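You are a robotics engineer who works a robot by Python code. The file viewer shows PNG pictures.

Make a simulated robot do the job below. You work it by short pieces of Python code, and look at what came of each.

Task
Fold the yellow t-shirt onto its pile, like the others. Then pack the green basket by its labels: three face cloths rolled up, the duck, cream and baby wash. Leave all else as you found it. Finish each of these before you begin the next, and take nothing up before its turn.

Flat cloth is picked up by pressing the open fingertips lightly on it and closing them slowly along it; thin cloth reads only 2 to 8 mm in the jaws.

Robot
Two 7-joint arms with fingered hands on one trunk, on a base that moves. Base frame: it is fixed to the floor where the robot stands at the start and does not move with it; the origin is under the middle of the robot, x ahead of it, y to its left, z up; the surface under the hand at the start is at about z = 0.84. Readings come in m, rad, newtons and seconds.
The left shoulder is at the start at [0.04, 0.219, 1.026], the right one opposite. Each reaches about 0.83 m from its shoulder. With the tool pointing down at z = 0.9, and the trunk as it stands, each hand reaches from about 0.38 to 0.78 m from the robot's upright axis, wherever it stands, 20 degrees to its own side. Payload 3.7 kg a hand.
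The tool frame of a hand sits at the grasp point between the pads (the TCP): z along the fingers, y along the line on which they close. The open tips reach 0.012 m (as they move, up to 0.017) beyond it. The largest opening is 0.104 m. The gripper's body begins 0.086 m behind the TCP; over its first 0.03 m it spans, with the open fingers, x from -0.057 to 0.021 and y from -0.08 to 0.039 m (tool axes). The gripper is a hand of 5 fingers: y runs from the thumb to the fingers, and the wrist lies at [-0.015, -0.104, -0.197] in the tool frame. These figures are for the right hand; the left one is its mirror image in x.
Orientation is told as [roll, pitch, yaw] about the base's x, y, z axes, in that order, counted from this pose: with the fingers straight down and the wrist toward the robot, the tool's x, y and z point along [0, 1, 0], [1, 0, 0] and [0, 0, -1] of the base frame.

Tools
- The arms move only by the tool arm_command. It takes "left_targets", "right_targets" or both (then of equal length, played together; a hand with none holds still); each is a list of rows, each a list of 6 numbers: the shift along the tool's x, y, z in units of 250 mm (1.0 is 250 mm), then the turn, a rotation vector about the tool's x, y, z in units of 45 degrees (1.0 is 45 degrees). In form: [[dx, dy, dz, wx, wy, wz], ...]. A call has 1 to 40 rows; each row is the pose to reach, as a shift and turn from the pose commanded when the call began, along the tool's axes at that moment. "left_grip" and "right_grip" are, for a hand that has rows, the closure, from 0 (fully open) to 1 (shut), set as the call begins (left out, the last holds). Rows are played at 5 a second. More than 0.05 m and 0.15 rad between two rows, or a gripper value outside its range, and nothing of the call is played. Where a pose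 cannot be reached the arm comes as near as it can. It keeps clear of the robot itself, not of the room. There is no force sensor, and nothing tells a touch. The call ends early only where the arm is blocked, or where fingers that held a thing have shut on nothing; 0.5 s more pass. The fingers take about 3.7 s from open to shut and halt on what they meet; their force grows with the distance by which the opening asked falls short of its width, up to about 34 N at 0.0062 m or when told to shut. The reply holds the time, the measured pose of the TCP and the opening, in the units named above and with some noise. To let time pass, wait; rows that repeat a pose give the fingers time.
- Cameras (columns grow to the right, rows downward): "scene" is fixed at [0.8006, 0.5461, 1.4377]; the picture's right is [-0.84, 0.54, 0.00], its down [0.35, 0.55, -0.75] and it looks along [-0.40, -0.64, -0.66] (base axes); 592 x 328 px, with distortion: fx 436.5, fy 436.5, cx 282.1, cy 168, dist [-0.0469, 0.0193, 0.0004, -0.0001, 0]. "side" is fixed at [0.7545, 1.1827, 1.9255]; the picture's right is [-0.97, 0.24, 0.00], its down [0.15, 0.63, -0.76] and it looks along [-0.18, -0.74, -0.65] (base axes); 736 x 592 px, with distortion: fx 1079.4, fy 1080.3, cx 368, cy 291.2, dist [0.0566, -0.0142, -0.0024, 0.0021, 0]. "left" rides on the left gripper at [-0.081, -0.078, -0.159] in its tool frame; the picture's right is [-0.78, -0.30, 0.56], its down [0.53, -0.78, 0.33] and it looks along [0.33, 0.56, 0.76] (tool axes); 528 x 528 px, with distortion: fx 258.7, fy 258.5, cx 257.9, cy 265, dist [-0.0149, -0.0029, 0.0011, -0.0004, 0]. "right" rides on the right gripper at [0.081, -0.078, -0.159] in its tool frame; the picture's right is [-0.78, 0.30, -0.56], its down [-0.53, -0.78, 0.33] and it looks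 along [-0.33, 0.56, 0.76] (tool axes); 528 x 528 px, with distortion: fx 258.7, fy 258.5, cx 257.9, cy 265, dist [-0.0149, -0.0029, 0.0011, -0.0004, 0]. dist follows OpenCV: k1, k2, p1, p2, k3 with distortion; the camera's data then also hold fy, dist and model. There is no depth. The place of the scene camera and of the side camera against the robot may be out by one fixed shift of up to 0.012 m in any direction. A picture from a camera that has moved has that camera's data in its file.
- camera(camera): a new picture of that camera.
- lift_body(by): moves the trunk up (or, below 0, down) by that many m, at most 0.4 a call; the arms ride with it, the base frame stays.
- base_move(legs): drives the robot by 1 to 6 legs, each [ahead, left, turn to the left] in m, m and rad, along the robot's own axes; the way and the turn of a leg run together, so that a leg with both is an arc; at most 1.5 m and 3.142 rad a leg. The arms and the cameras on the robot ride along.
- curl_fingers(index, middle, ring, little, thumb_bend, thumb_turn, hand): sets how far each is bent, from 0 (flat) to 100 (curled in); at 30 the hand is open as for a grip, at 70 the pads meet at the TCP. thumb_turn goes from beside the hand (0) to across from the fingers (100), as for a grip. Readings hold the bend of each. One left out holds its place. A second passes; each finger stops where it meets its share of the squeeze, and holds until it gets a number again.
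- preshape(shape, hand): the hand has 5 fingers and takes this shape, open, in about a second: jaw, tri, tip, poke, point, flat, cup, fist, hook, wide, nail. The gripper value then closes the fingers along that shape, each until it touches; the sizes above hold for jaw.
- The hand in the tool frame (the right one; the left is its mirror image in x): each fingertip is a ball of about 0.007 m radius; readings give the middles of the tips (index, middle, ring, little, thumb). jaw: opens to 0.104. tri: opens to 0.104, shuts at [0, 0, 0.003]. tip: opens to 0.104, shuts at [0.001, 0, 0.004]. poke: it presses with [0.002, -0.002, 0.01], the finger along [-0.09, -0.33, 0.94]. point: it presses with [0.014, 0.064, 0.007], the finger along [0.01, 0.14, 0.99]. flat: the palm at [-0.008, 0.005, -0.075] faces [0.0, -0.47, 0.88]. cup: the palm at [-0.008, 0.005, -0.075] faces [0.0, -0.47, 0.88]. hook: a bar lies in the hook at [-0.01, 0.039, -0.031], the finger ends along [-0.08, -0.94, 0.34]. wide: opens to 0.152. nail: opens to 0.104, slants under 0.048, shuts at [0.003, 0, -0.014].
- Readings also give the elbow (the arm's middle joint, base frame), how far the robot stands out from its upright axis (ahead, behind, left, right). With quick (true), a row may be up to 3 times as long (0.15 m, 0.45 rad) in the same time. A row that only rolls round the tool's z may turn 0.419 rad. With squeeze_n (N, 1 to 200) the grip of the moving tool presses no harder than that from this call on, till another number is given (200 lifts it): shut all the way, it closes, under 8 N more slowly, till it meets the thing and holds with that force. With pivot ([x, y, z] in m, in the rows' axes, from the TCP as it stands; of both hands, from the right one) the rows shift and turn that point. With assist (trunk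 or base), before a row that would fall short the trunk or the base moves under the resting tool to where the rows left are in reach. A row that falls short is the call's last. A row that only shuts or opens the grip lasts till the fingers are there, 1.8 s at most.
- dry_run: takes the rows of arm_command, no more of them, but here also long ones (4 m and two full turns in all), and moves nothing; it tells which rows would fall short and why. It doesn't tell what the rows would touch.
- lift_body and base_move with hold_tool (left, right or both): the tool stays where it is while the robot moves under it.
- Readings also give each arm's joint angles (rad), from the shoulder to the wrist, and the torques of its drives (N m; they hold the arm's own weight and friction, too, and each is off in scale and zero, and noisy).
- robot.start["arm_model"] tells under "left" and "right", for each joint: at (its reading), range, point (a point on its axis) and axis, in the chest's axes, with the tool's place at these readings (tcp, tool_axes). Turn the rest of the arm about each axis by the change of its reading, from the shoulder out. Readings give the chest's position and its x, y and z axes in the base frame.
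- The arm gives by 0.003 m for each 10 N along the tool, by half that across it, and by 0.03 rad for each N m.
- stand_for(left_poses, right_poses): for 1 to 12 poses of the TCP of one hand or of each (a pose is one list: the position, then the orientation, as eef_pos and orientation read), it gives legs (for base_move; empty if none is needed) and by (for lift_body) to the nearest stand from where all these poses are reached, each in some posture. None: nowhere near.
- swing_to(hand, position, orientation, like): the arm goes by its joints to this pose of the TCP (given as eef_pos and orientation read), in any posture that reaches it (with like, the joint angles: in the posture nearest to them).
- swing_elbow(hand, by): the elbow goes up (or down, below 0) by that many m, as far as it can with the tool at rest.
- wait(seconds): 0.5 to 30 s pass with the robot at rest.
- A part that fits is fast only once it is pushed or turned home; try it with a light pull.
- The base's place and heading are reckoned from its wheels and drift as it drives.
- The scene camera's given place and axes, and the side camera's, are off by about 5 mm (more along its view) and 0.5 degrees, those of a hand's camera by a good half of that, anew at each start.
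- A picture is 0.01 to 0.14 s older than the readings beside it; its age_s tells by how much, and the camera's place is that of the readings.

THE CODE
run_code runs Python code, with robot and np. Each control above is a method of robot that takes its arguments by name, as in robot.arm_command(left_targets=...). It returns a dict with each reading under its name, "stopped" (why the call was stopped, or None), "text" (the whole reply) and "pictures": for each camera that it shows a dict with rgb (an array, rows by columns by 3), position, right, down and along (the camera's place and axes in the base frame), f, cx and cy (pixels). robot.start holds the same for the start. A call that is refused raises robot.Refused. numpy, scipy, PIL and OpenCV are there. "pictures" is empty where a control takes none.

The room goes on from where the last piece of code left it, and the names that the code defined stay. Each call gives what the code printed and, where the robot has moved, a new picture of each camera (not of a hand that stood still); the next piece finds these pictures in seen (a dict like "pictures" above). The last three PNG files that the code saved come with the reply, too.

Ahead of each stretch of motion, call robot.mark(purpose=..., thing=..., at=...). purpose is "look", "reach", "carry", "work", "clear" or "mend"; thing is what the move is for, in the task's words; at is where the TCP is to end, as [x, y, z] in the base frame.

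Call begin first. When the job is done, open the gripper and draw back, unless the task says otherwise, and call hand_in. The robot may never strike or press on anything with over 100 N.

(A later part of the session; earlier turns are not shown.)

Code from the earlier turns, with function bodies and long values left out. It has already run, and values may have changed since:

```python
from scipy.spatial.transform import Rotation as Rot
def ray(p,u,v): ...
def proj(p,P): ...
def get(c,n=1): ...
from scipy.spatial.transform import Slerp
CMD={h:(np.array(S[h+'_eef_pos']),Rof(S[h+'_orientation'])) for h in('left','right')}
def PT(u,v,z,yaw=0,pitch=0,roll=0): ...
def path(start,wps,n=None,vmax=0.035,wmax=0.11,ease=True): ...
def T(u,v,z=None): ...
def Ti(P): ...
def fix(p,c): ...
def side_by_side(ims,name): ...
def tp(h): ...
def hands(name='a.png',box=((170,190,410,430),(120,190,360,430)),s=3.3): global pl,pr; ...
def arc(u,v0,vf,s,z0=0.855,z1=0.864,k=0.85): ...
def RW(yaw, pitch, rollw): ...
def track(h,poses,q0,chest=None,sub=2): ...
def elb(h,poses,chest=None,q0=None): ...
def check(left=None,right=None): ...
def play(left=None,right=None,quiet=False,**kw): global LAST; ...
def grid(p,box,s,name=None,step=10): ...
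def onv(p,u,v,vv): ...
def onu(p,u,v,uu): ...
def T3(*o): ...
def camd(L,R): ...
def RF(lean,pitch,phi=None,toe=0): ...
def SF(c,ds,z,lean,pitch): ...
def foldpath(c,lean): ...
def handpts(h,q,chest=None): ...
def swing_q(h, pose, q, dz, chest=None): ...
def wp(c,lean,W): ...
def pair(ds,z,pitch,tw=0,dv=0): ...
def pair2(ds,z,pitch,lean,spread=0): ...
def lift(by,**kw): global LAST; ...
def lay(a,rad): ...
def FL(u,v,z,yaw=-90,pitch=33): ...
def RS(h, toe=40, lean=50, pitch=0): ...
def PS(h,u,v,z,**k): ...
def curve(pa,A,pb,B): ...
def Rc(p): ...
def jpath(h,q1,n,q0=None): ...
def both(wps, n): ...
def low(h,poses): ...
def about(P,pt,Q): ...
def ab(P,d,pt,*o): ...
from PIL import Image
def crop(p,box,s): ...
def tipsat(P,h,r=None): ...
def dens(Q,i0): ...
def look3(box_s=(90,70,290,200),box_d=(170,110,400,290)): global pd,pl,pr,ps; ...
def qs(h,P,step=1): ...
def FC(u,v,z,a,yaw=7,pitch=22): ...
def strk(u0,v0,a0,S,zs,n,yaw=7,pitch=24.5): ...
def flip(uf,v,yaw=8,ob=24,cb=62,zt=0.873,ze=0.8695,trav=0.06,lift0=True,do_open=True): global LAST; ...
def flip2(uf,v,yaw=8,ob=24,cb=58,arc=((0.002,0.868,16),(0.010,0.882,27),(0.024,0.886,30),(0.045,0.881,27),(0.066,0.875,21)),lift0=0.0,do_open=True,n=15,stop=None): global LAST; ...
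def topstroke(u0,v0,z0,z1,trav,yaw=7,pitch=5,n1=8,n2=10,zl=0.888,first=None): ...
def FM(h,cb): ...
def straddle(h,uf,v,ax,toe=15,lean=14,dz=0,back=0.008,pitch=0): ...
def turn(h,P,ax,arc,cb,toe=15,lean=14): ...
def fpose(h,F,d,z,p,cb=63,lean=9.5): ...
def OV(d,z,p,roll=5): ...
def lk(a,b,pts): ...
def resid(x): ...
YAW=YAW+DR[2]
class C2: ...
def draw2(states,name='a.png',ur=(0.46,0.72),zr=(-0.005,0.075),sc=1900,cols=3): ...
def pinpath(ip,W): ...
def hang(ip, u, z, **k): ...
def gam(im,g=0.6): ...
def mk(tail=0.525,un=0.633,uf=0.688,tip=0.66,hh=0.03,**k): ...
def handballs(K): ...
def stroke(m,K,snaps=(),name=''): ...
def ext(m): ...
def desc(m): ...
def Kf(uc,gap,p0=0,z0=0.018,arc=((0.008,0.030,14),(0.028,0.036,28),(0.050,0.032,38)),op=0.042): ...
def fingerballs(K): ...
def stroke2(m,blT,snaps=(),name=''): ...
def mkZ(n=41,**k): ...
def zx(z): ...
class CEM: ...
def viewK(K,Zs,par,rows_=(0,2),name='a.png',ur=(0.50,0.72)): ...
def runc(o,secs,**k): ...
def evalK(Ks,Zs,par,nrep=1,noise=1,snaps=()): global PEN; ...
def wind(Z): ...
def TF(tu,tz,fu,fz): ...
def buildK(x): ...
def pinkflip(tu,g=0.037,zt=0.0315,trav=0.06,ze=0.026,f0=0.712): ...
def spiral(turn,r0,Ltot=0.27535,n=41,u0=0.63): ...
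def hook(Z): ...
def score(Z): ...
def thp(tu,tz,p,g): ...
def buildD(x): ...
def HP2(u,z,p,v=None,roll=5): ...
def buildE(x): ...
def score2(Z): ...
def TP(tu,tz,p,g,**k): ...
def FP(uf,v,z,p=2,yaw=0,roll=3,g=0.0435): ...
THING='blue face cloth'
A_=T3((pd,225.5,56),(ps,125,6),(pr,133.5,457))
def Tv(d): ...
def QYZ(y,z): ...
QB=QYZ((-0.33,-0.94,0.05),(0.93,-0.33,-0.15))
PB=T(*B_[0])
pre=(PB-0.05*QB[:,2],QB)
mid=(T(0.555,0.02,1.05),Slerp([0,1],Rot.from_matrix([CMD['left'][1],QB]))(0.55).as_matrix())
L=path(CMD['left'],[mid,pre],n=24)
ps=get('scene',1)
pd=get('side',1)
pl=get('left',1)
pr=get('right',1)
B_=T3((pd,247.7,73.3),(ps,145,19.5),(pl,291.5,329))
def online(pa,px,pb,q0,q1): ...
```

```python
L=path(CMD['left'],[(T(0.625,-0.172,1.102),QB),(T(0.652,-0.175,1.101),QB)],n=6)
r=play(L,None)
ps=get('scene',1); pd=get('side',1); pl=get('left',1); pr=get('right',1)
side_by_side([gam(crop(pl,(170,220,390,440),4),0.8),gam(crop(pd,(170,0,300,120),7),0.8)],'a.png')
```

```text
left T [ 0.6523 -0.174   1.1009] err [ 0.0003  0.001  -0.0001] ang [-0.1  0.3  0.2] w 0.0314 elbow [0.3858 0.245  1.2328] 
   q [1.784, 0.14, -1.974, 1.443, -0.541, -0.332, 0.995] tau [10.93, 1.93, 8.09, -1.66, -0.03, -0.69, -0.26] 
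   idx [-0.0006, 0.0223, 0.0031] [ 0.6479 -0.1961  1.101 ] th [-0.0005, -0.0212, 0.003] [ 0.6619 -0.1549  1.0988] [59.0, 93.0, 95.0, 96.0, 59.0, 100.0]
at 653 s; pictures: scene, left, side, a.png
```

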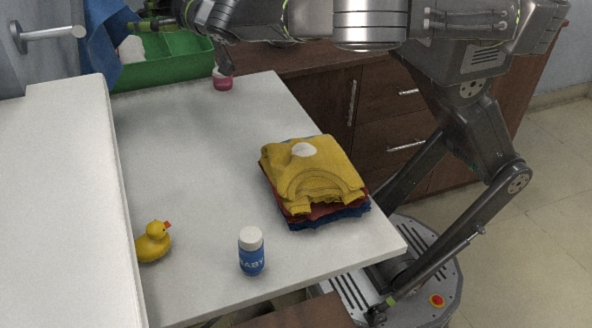

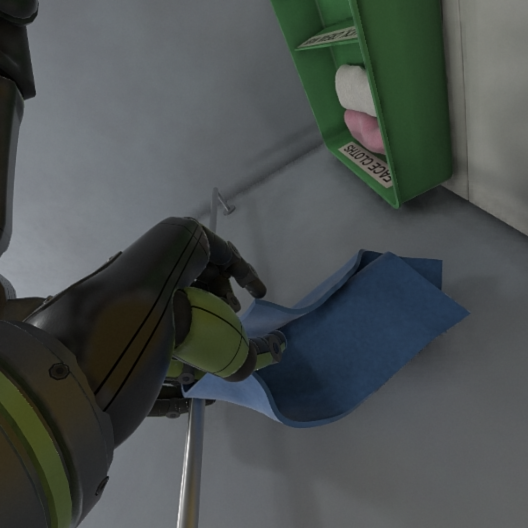

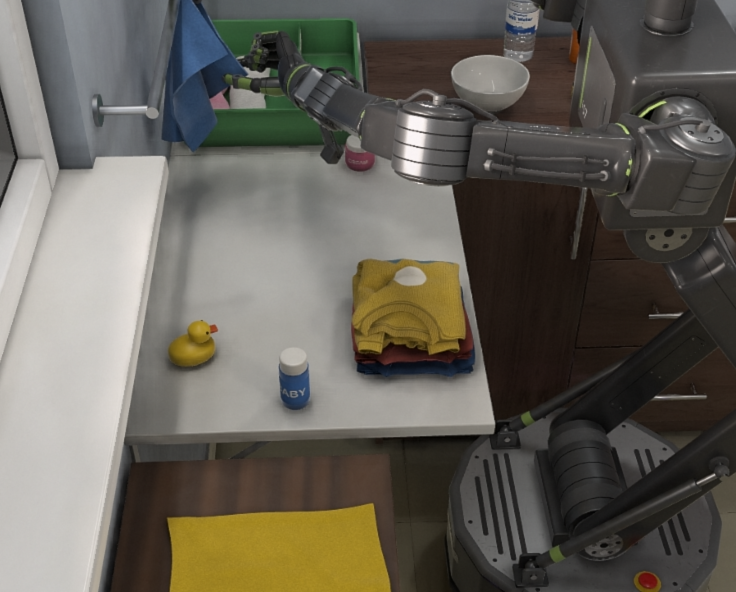

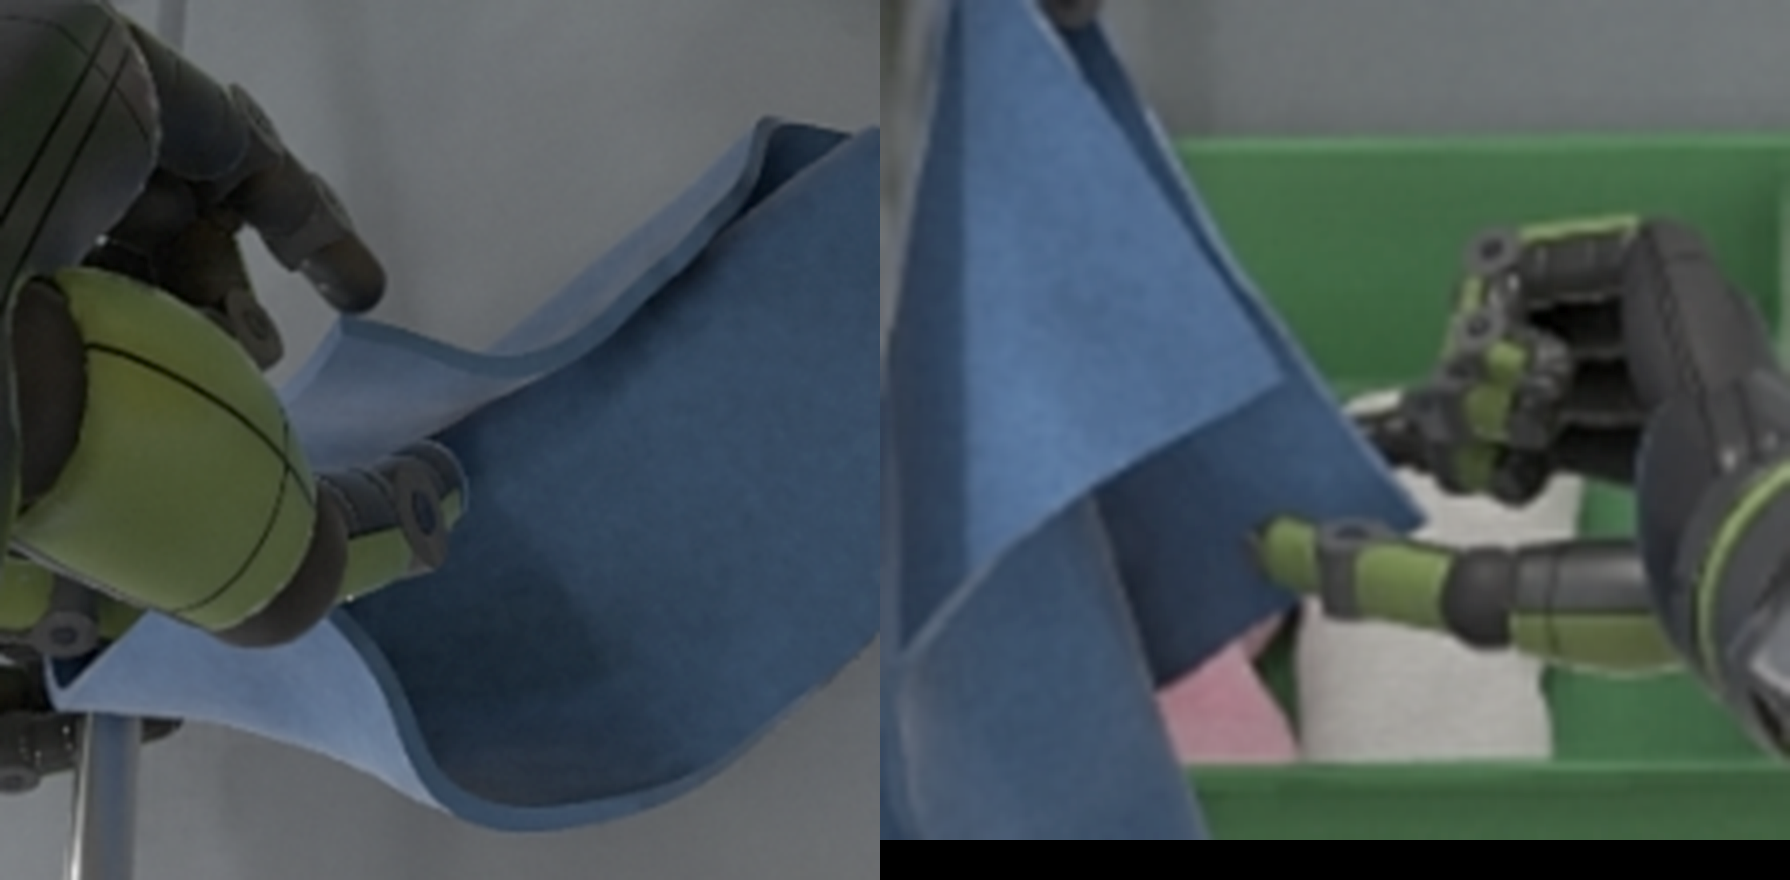

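```python
r=play([(T(0.653,-0.175,1.101),QB)]*7,None,left_grip=1,squeeze_n=200)
ps=get('scene',1); pd=get('side',1); pl=get('left',1); pr=get('right',1)
side_by_side([gam(crop(pl,(170,220,390,440),4),0.8),gam(crop(pd,(170,0,300,120),7),0.8)],'a.png')
gam(crop(pr,(40,250,340,528),3),0.8).save('b.png')
```

```text
left T [ 0.6531 -0.1734  1.1018] err [0.0001 0.0016 0.0008] ang [-0.1  0.3  0.1] w 0.0 elbow [0.3855 0.2459 1.2329] 
   q [1.784, 0.14, -1.972, 1.442, -0.543, -0.326, 0.995] tau [10.49, 1.18, 8.03, -2.03, -0.15, -0.69, -0.22] 
   idx [-0.0018, 0.0039, 0.0039] [ 0.6552 -0.1784  1.0996] th [-0.0015, -0.0109, 0.0032] [ 0.6594 -0.1642  1.0992] [69.0, 100.0, 100.0, 100.0, 67.0, 100.0]
at 659 s; pictures: scene, left, side, a.png, b.png
```

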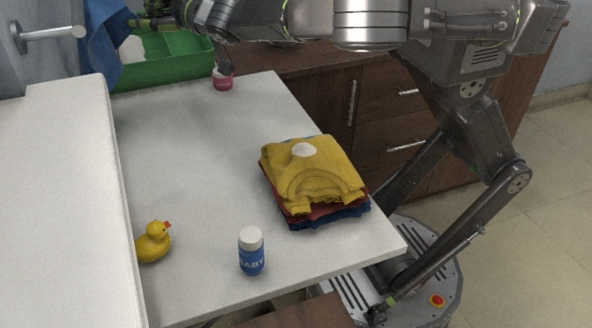

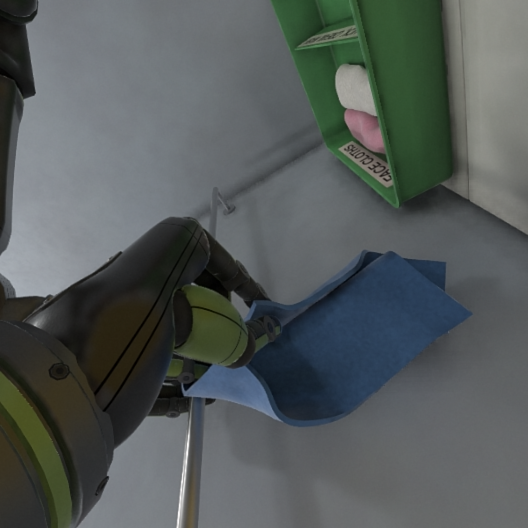

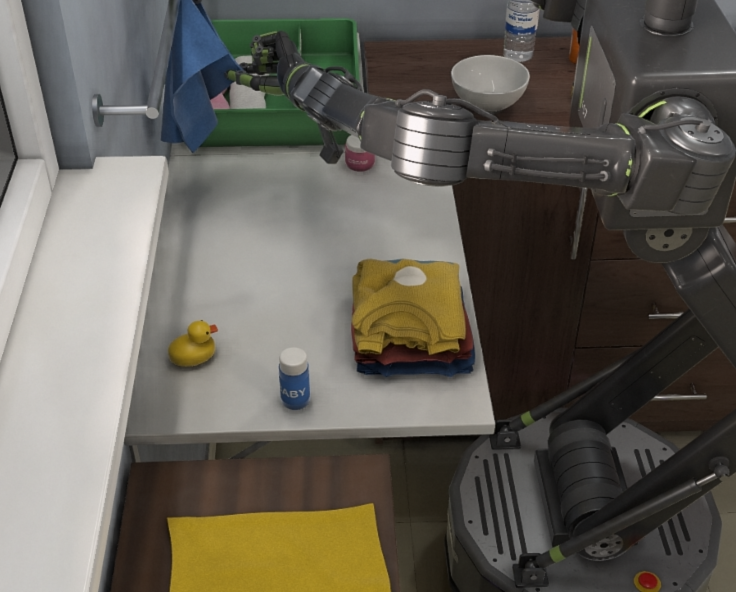

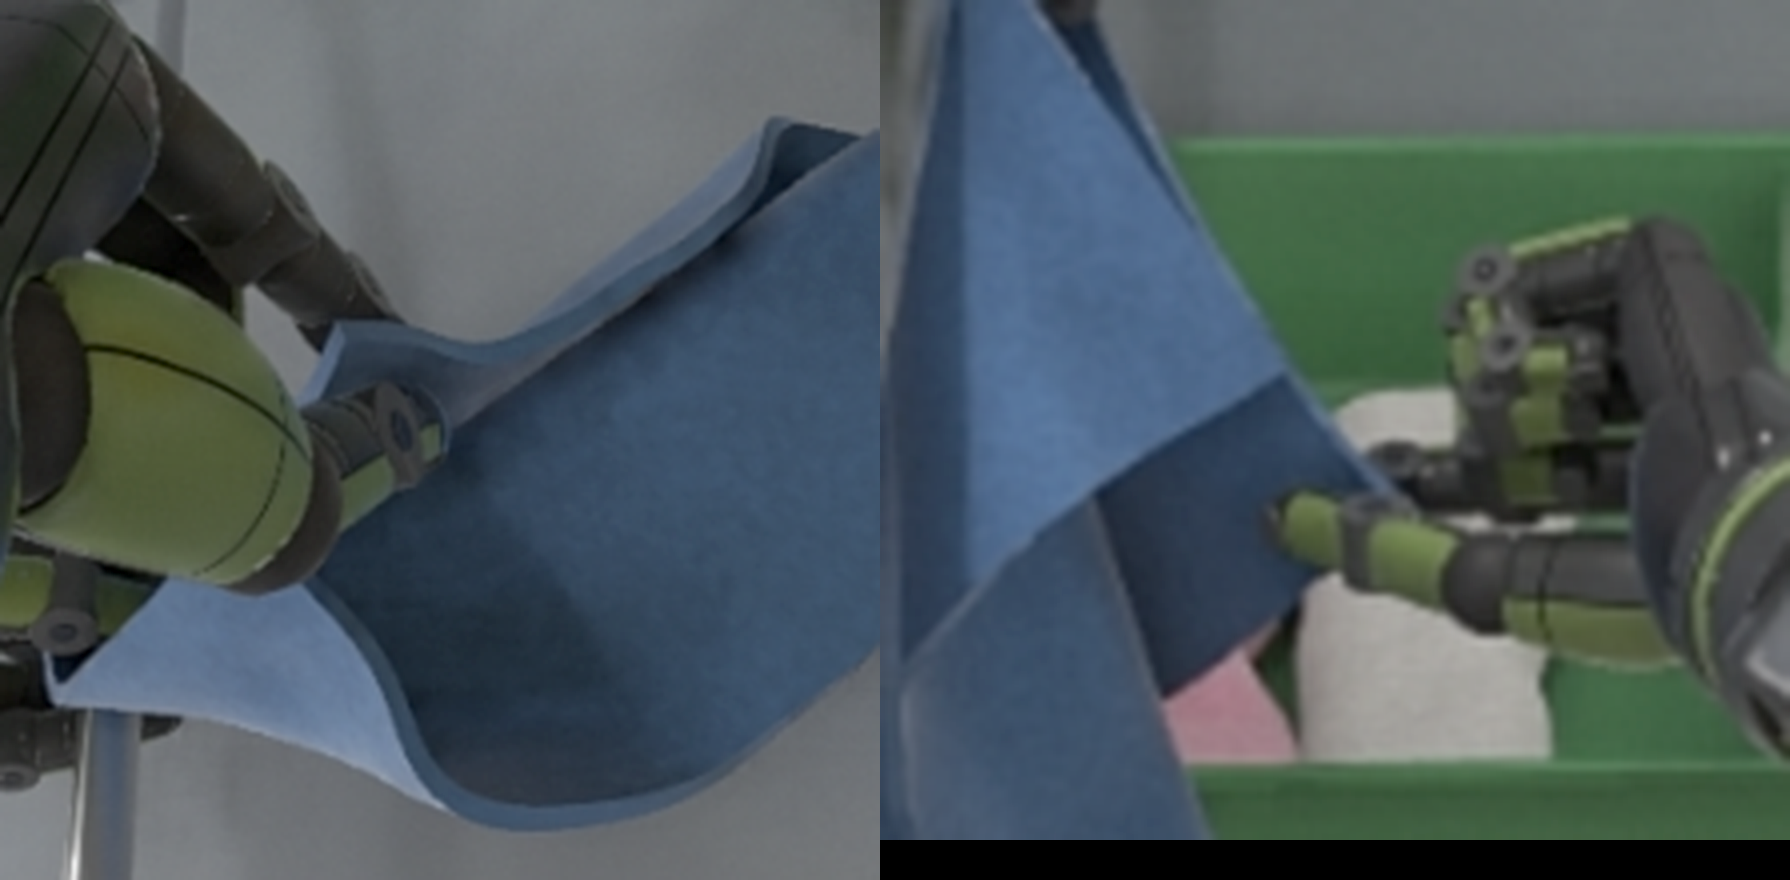

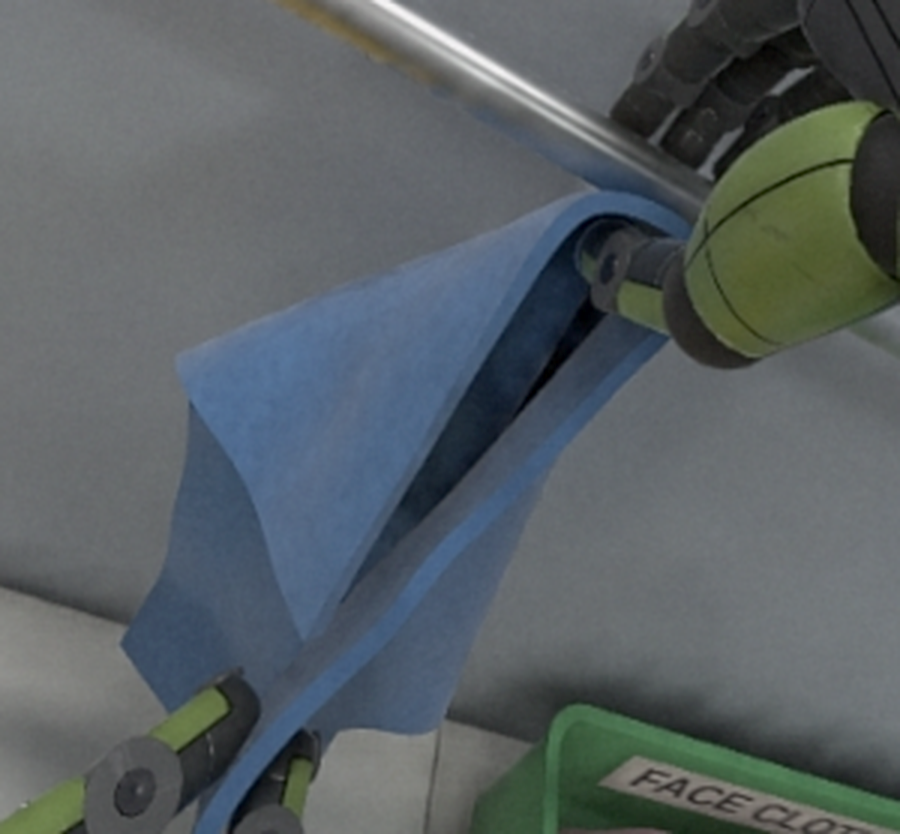

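```python
L1=path(CMD['left'],[(T(0.615,-0.168,1.135),QB)],n=4)
QL=RS('left',toe=25,lean=30); sl_=Slerp([0,1],Rot.from_matrix([QB,QL]))
L2=[L1[-1]]*5+path(L1[-1],[(T(0.585,-0.13,1.19),sl_(0.25).as_matrix()),(T(0.565,-0.09,1.25),sl_(0.6).as_matrix()),(T(0.56,-0.08,1.265),QL)],n=22)
R2=[CMD['right']]*2+path(CMD['right'],[PT(0.70,-0.20,1.266,0,36,2),PT(0.65,-0.30,1.27,-5,28,15),PT(0.60,-0.35,1.19,-15,14,45),PS('right',0.57,-0.33,1.09,toe=25,lean=70)],n=25)
print(camd(L2,R2)); print(np.round([np.linalg.norm(a[0]-b[0]) for a,b in zip(L2,R2)],2))
print(max(Rot.from_matrix(a[1].T@b[1]).magnitude() for a,b in zip(L2,L2[1:])),max(Rot.from_matrix(a[1].T@b[1]).magnitude() for a,b in zip(R2,R2[1:])))
check(L1+L2,[CMD['right']]*4+R2)
```

```text
[0.26 0.26 0.27 0.29 0.29 0.29 0.29 0.3  0.3  0.31 0.31 0.3  0.29 0.28
 0.27 0.26 0.26 0.26 0.26 0.27 0.28 0.29 0.31 0.32 0.34 0.36 0.38]
[0.15 0.15 0.15 0.16 0.16 0.16 0.15 0.16 0.17 0.19 0.2  0.21 0.22 0.23
 0.24 0.25 0.26 0.27 0.27 0.28 0.29 0.29 0.29 0.3  0.3  0.3  0.31]
0.1447474159451462 0.0761473002166138
left elbow lowest [0.3856 0.2447 1.2418] last [0.3424 0.2481 1.3452] v range 0.2447 0.2696 wrist last [ 0.4182 -0.023   1.4283] maxerr 0.0000 q [ 2.14  0.16 -1.46  1.42  1.37 -1.5   1.9 ]
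right elbow lowest [ 0.1132 -0.5383  1.1637] last [ 0.1132 -0.5383  1.1637] v range -0.5383 -0.4021 wrist last [ 0.3948 -0.4584  1.1434] maxerr 0.0000 q [ 1.13  1.52 -1.2   1.86  2.   -0.24  0.86]
every row is in reach
at 659 s; pictures: scene, side
```

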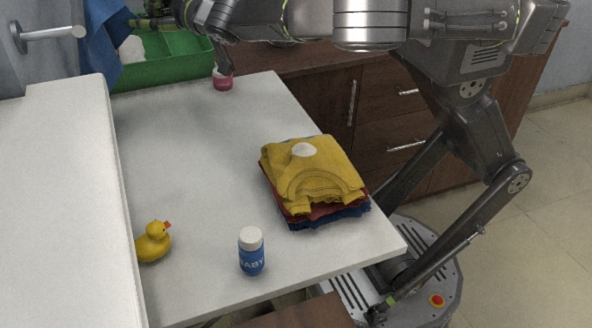

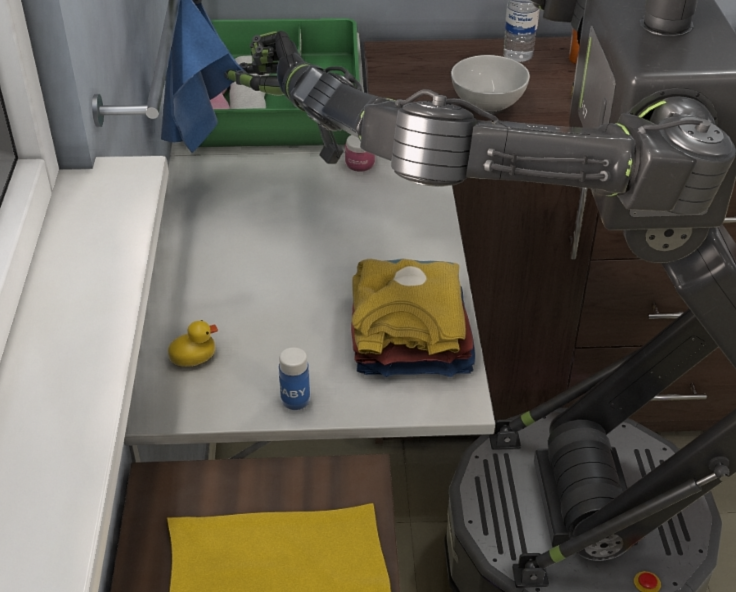

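```python
R2=[CMD['right']]*3+path(CMD['right'],[PT(0.70,-0.20,1.266,0,36,2),PT(0.65,-0.30,1.27,-5,28,15),PT(0.60,-0.35,1.19,-15,14,40),PS('right',0.57,-0.34,1.09,toe=28,lean=55)],n=24)
r=play(L1,None,quiet=True)
r=play(L2,R2,right_grip=0.6)
ps=get('scene',1); pd=get('side',1); pl=get('left',1); pr=get('right',1)
side_by_side([gam(grid(ps,(110,0,280,130),5),0.8),gam(grid(pd,(210,0,380,220),4),0.8)],'a.png')
Image.fromarray(np.hstack([pl['rgb'],pr['rgb']]).astype(np.uint8)).resize((1584,792),Image.LANCZOS).save('h.png')
```

```text
left T [ 0.5598 -0.0789  1.2655] err [-0.0002  0.0011  0.0005] ang [ 0.1 -0.1  0.2] w 0.0 elbow [0.3366 0.2513 1.35  ] 
   q [2.157, 0.166, -1.489, 1.422, 1.386, -1.482, 1.906] tau [9.12, 2.38, 6.82, -3.25, -0.91, 0.25, -0.33] 
   idx [-0.002, 0.0039, 0.0036] [ 0.5648 -0.0804  1.2634] th [0.0007, -0.0095, 0.0021] [ 0.5514 -0.0833  1.2633] [70.0, 100.0, 100.0, 100.0, 67.0, 100.0]
right T [ 0.5692 -0.3401  1.0906] err [-0.0008 -0.0001  0.0006] ang [-0.1  0.2 -0. ] w 0.0414 elbow [ 0.1188 -0.5348  1.168 ] 
   q [1.278, 1.494, -1.192, 1.899, 1.466, -0.571, 1.295] tau [8.18, 3.72, 6.54, -0.71, -0.09, 1.1, -0.01] 
   idx [0.0059, 0.0282, 0.0046] [ 0.5975 -0.3471  1.0927] th [-0.0002, -0.0285, 0.0024] [ 0.5449 -0.3251  1.0891] [54.0, 54.0, 54.0, 54.0, 55.0, 100.0]
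at 669 s; pictures: scene, right, left, side, a.png, h.png
```

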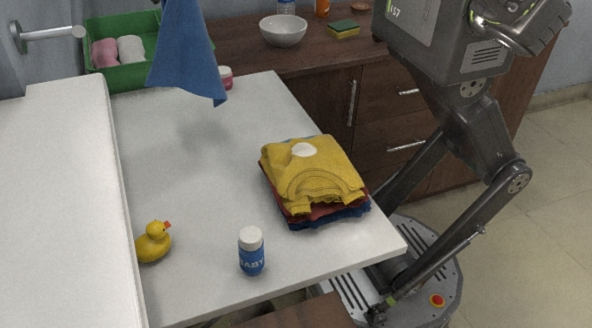

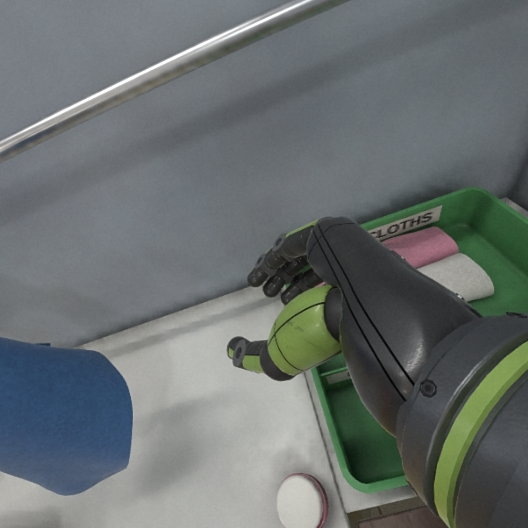

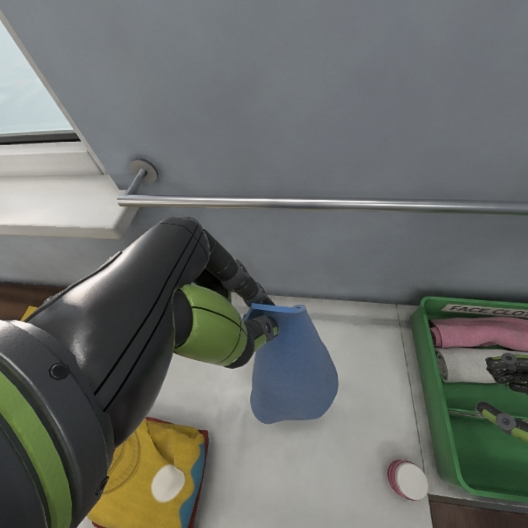

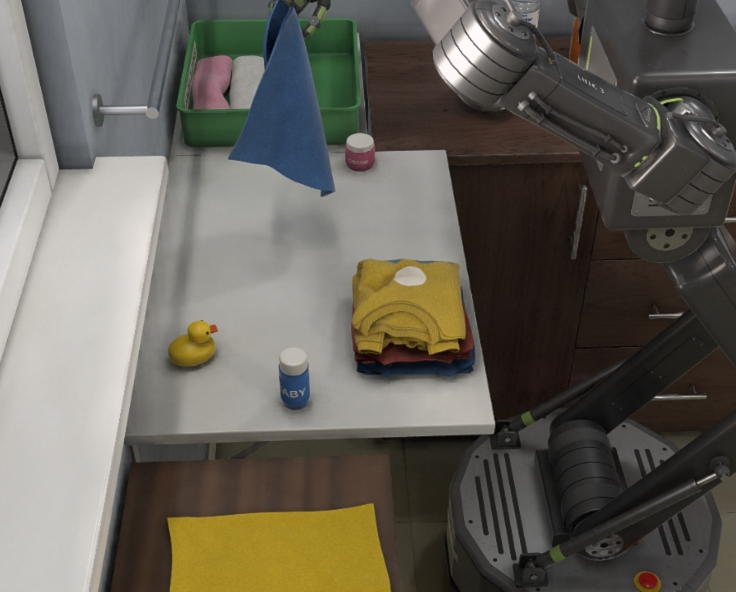

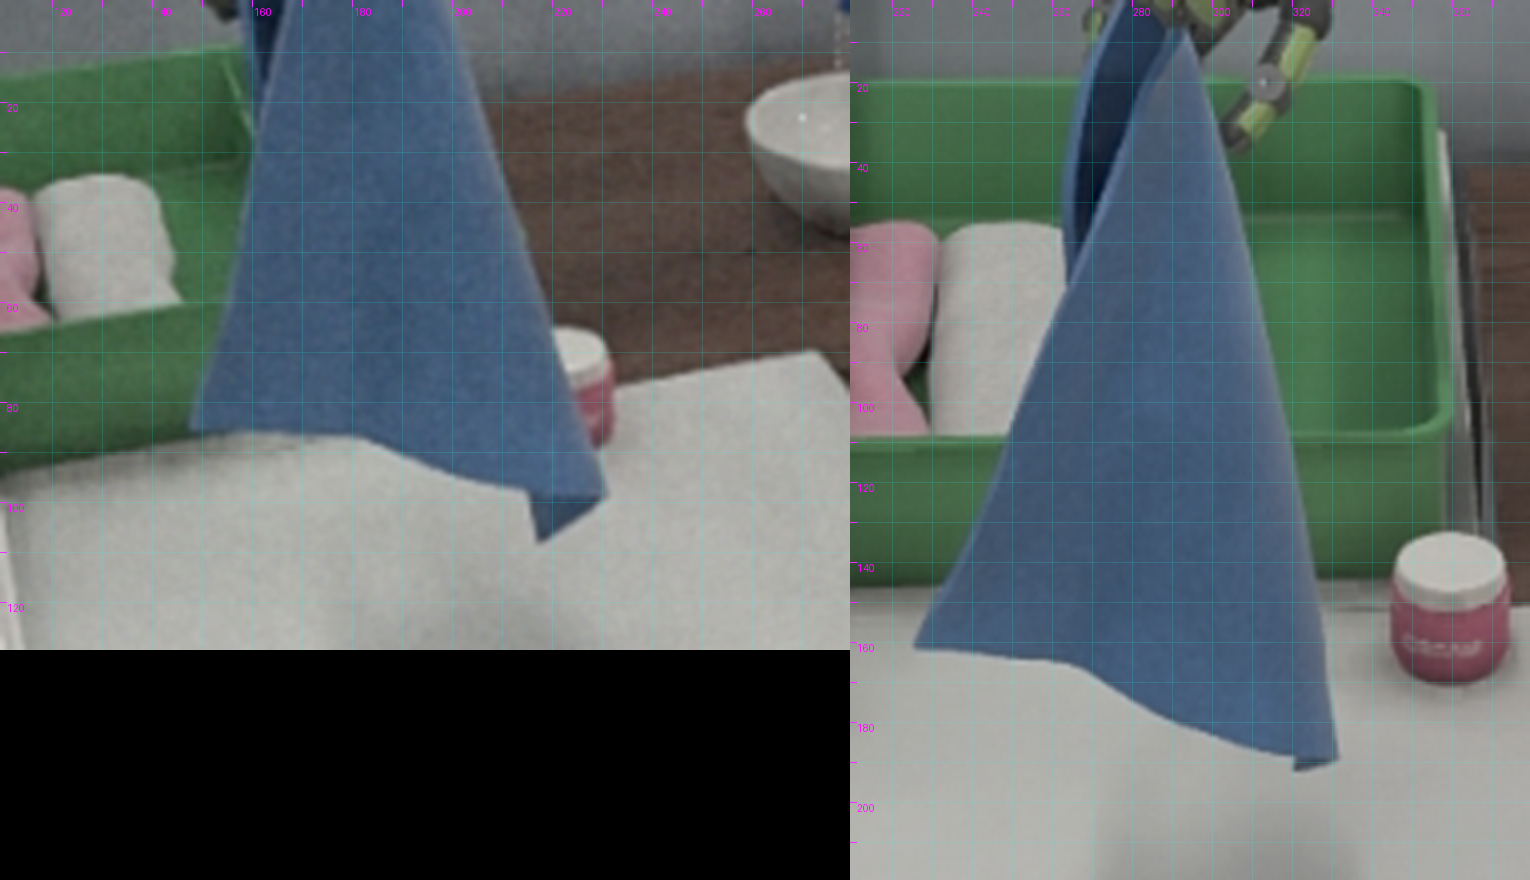

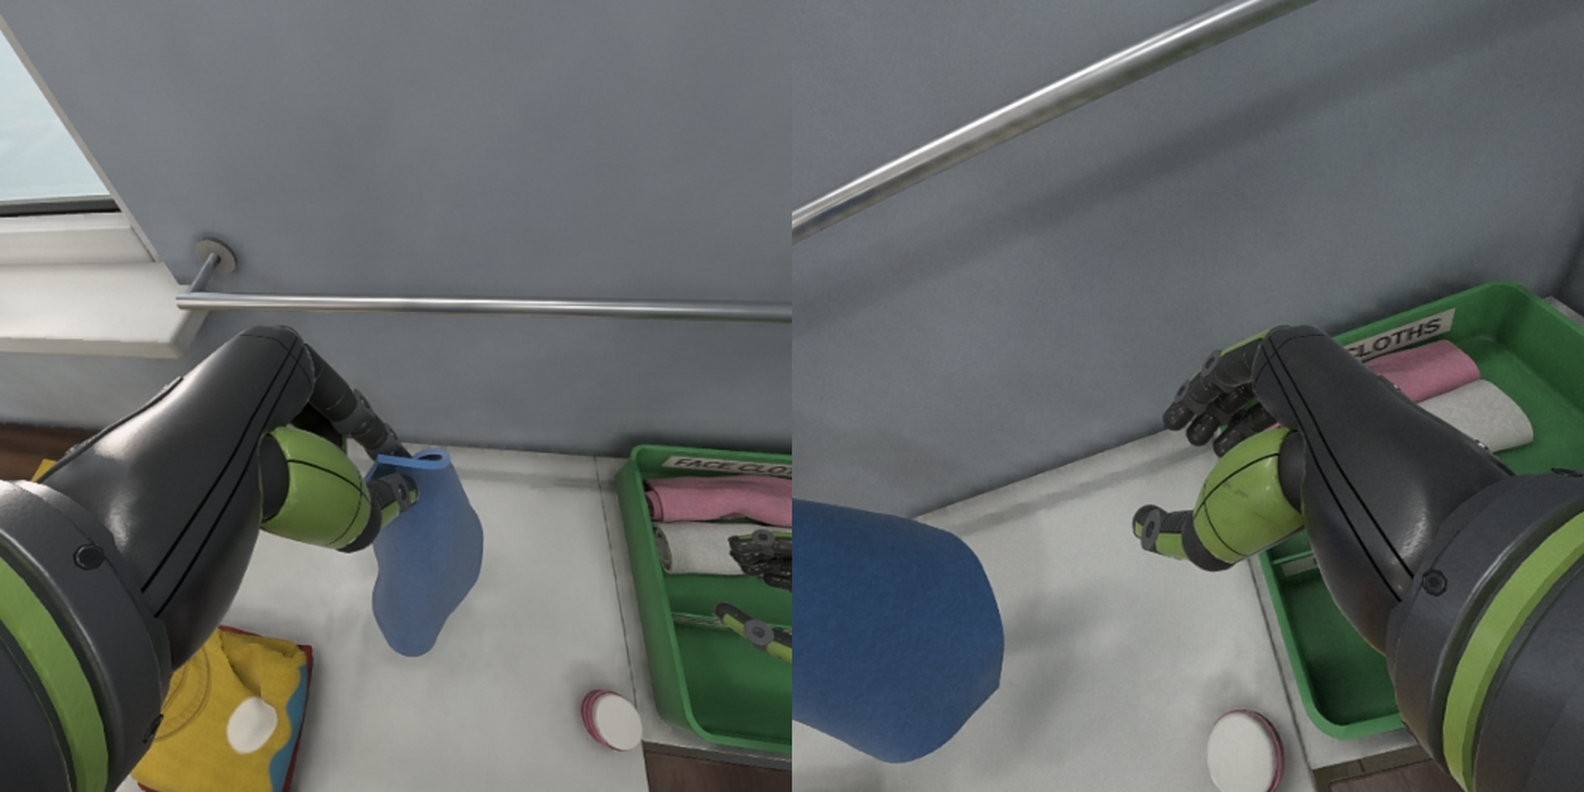

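```python
A_=T3((pd,225.5,161),(ps,147.5,85.5)); C_=T3((pd,320,192),(ps,217,108.5)); print('A',A_,proj(pr,T(*A_[0])),'C',C_,proj(pr,T(*C_[0])),proj(pl,T(*C_[0])))
for px in ((158.3,2),(159,15),(160.3,26)): print('BD',online(ps,px,pd,(266,25),(264.5,70)))
gam(grid(pr,(0,320,160,510),5),0.7).save('b.png')
for yaw,ro,u_,v_,z_ in ((-85,8,0.55,-0.10,1.25),(-105,15,0.55,-0.10,1.25),(-120,15,0.54,-0.10,1.25)):
    L=path(CMD['left'],[PT(u_,v_,z_,yaw,0,ro)],wmax=0.125); print(len(L)); check(L)
```

```text
A (array([0.6608, 0.0102, 1.0568]), [0.0011, 0.0011]) [[ -5.7727589  348.53408823]] C (array([ 0.5284, -0.0804,  0.9291]), [0.0061, 0.0061]) [[103.20561668 469.24205097]] [[277.6780663  408.43347656]]
BD [ 0.6049 -0.1375  1.1404]
BD [ 0.6073 -0.1413  1.1145]
BD [ 0.609  -0.1352  1.0954]
20
left elbow lowest [0.3673 0.2247 1.2983] last [0.366  0.1985 1.3006] v range 0.1985 0.2736 wrist last [0.5284 0.003  1.4473] maxerr 0.0000 q [ 1.96  0.01 -1.21  0.87  1.87 -1.46 -0.53]
every row is in reach
24
left elbow lowest [0.3705 0.2464 1.2863] last [0.3685 0.1934 1.294 ] v range 0.1934 0.2859 wrist last [0.5418 0.0104 1.4443] maxerr 0.0000 q [ 1.93 -0.01 -1.15  0.81  1.94 -1.52 -0.93]
every row is in reach
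26
left elbow lowest [0.3738 0.2553 1.2742] last [0.3652 0.1691 1.2952] v range 0.1691 0.2966 wrist last [0.5607 0.0088 1.4443] maxerr 0.0000 q [ 1.94 -0.09 -1.11  0.63  2.02 -1.67 -1.23]
every row is in reach
at 674 s; pictures: scene, side, b.png
```

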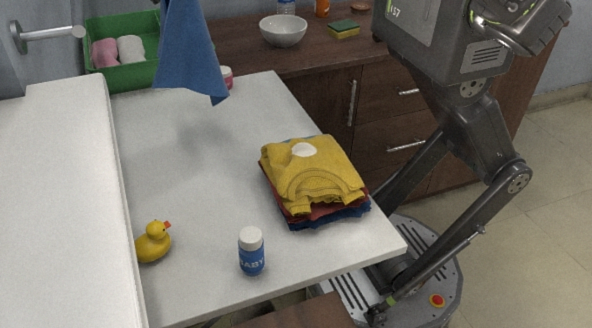

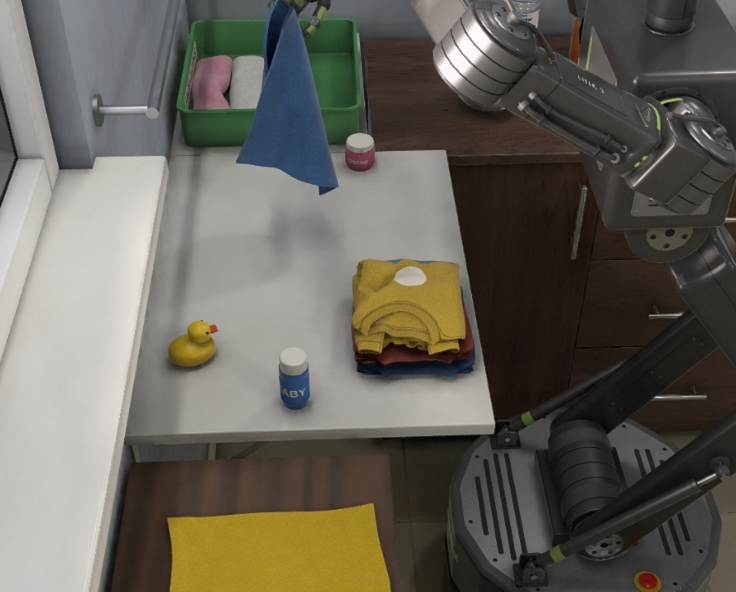

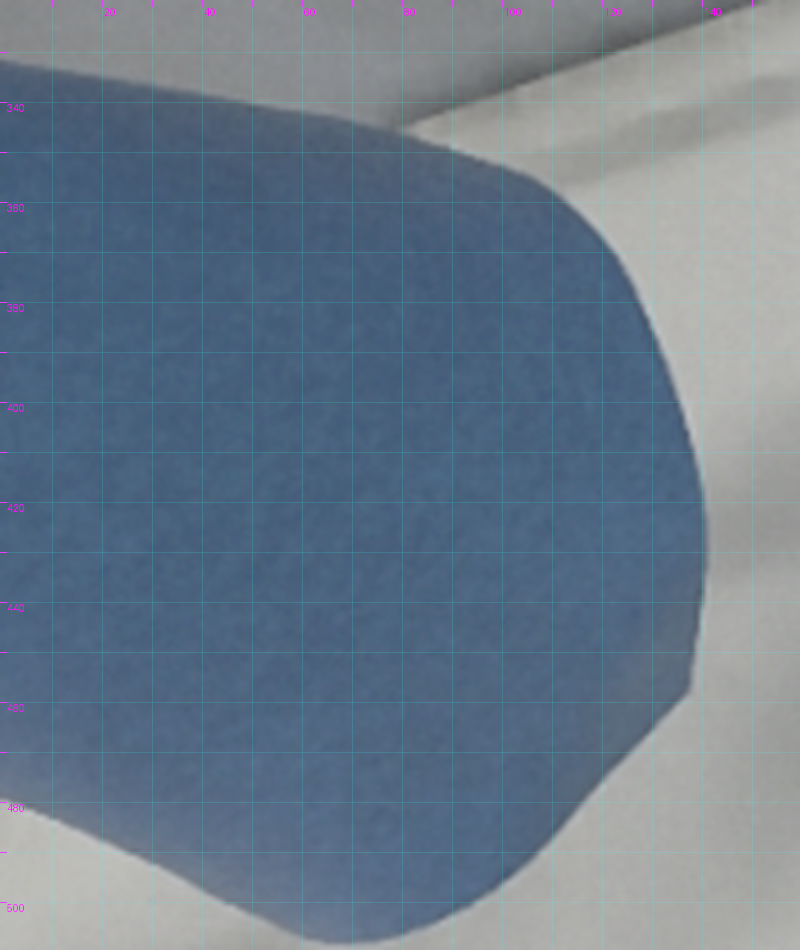

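```python
L=path(CMD['left'],[PT(0.55,-0.06,1.26,-72,0,36)],n=22)
print(max(Rot.from_matrix(a[1].T@b[1]).magnitude() for a,b in zip(L,L[1:])),camd(L,[CMD['right']]*len(L)).min())
if check(L):
    r=play(L,None)
    LAST=robot.preshape(shape='tip',hand='right')
ps=get('scene',1); pd=get('side',1); pl=get('left',1); pr=get('right',1)
side_by_side([gam(grid(ps,(110,0,280,130),5),0.8),gam(grid(pd,(210,0,380,220),4),0.8)],'a.png')
Image.fromarray(np.hstack([pl['rgb'],pr['rgb']]).astype(np.uint8)).resize((1584,792),Image.LANCZOS).save('h.png')
```

```text
0.10683847833322649 0.31
left elbow lowest [0.3381 0.2757 1.3415] last [0.3381 0.2757 1.3415] v range 0.2495 0.2757 wrist last [0.4191 0.0073 1.4284] maxerr 0.0000 q [ 2.13  0.26 -1.46  1.49  1.52 -1.19 -0.1 ]
every row is in reach
left T [ 0.5498 -0.0585  1.2602] err [-0.0002  0.0015  0.0002] ang [ 0.  -0.1  0.1] w 0.0 elbow [0.3363 0.2797 1.3419] 
   q [2.136, 0.255, -1.461, 1.494, 1.518, -1.194, -0.093] tau [9.05, 2.59, 7.04, -2.76, -0.8, 0.55, -0.23] 
   idx [-0.0022, 0.005, 0.0045] [ 0.5522 -0.0629  1.2553] th [0.0004, -0.0101, 0.0023] [ 0.5483 -0.0483  1.2586] [69.0, 100.0, 100.0, 100.0, 67.0, 100.0]
at 686 s; pictures: scene, right, left, side, a.png, h.png
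```

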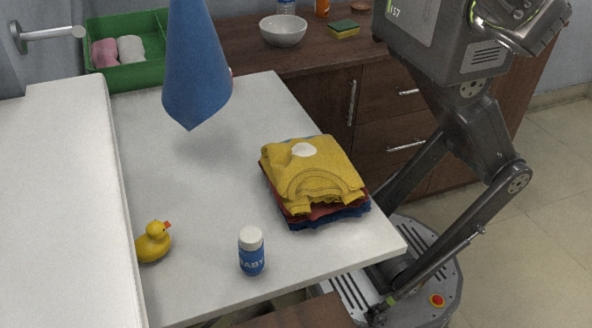

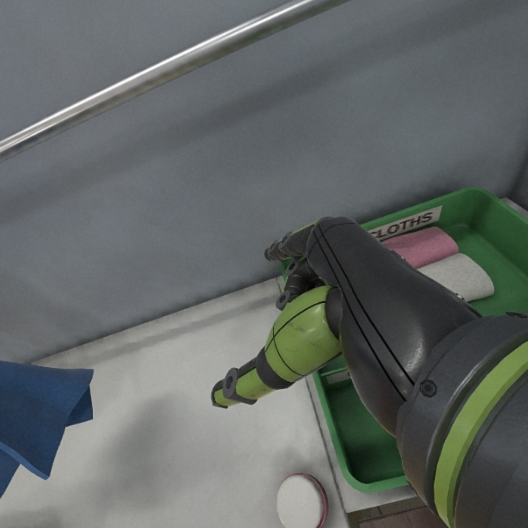

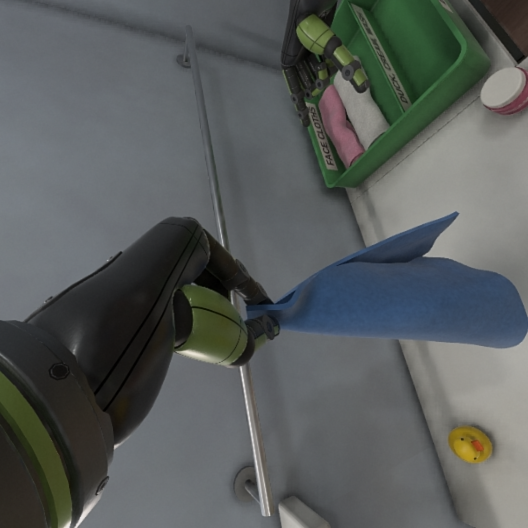

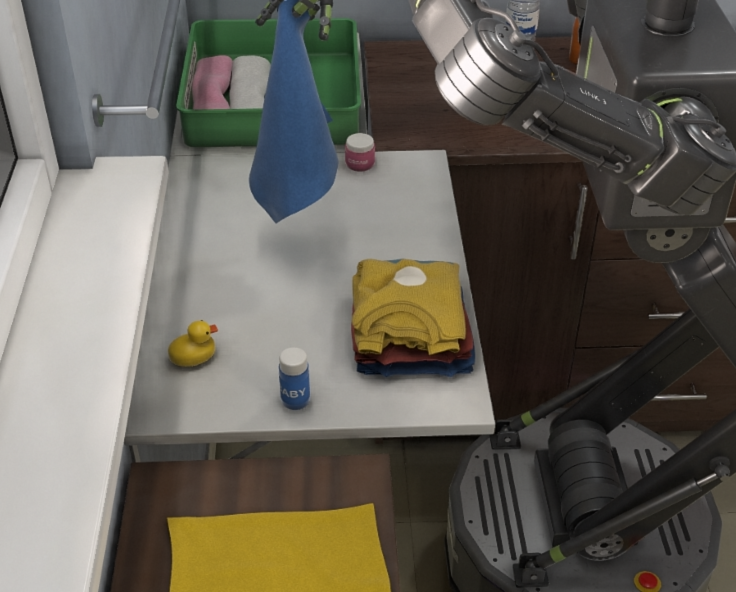

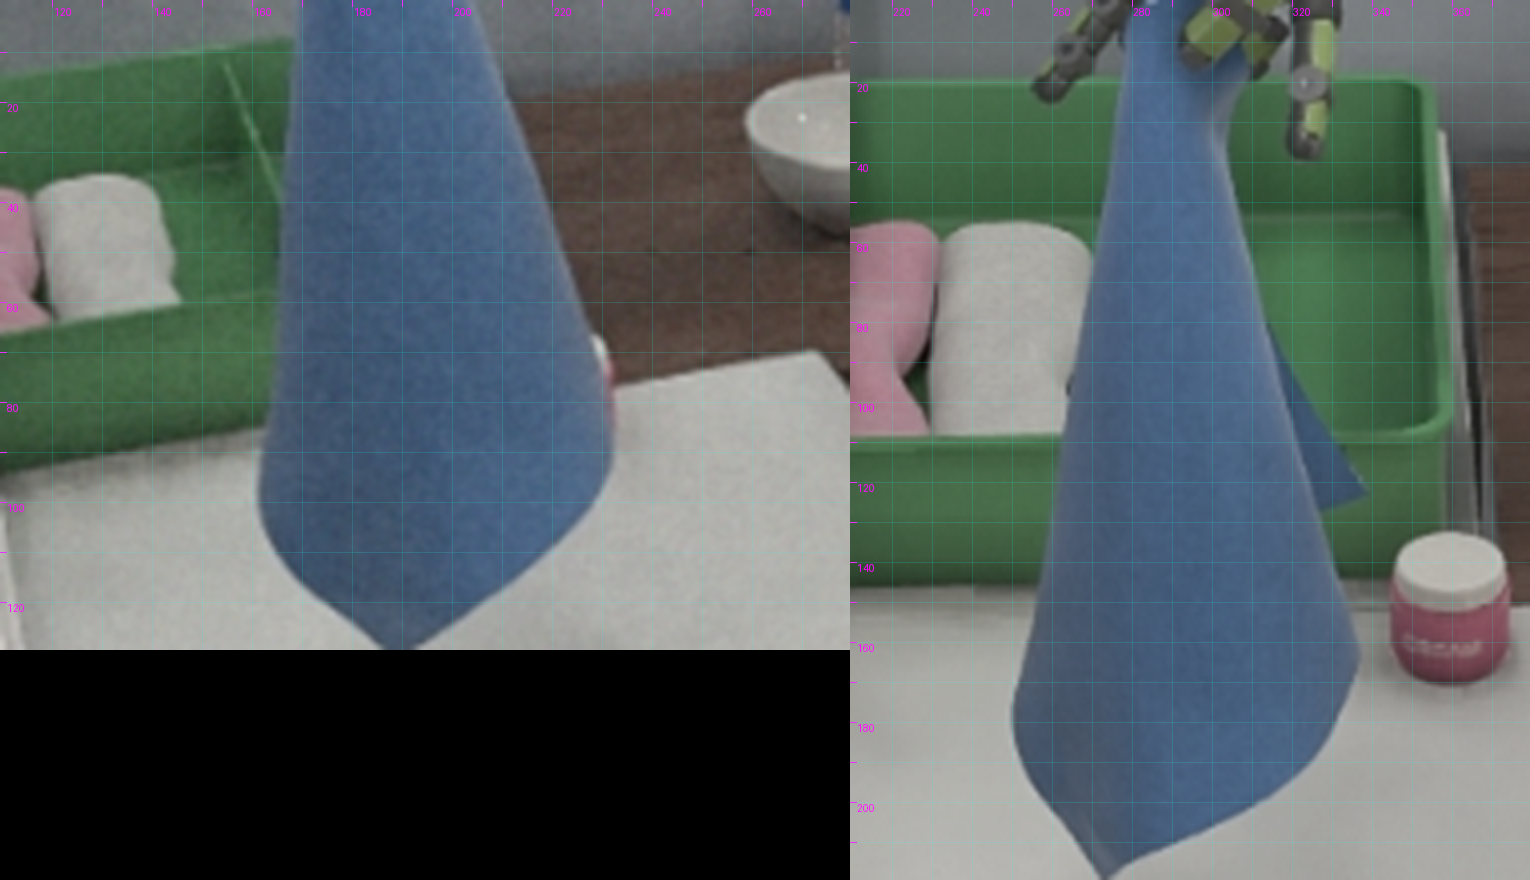

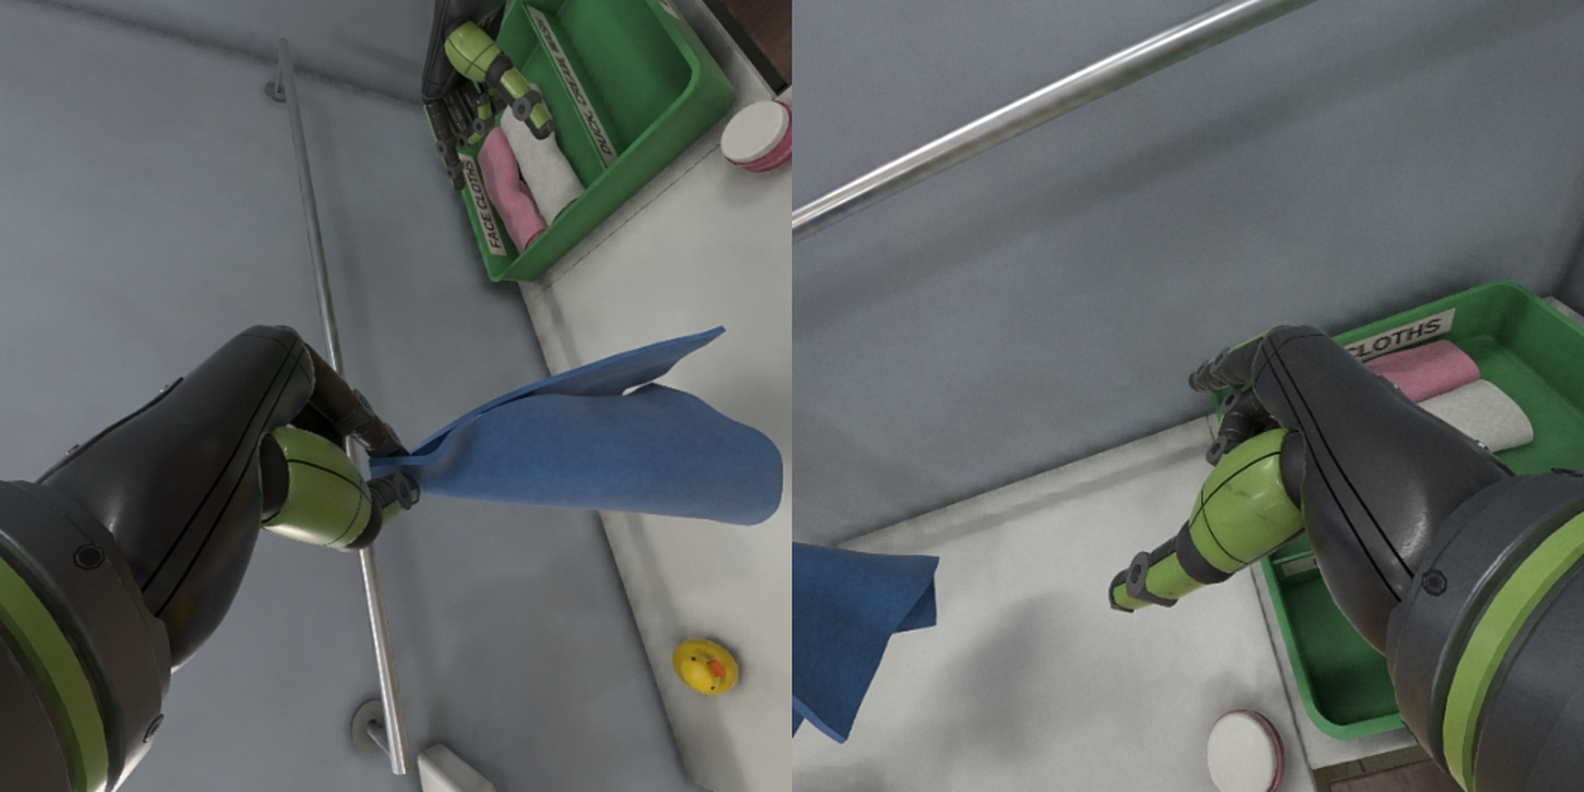

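```python
import inspect
ps=get('scene');pd=get('side');pl=get('left');pr=get('right')
from PIL import Image
Image.fromarray(pd['rgb']).save('side.png')
Image.fromarray(np.hstack([pl['rgb'],pr['rgb']])).save('lr.png')
Image.fromarray(ps['rgb']).resize((1184,656)).save('scene.png')
```

```text
at 690 s; pictures: side.png, lr.png, scene.png
```

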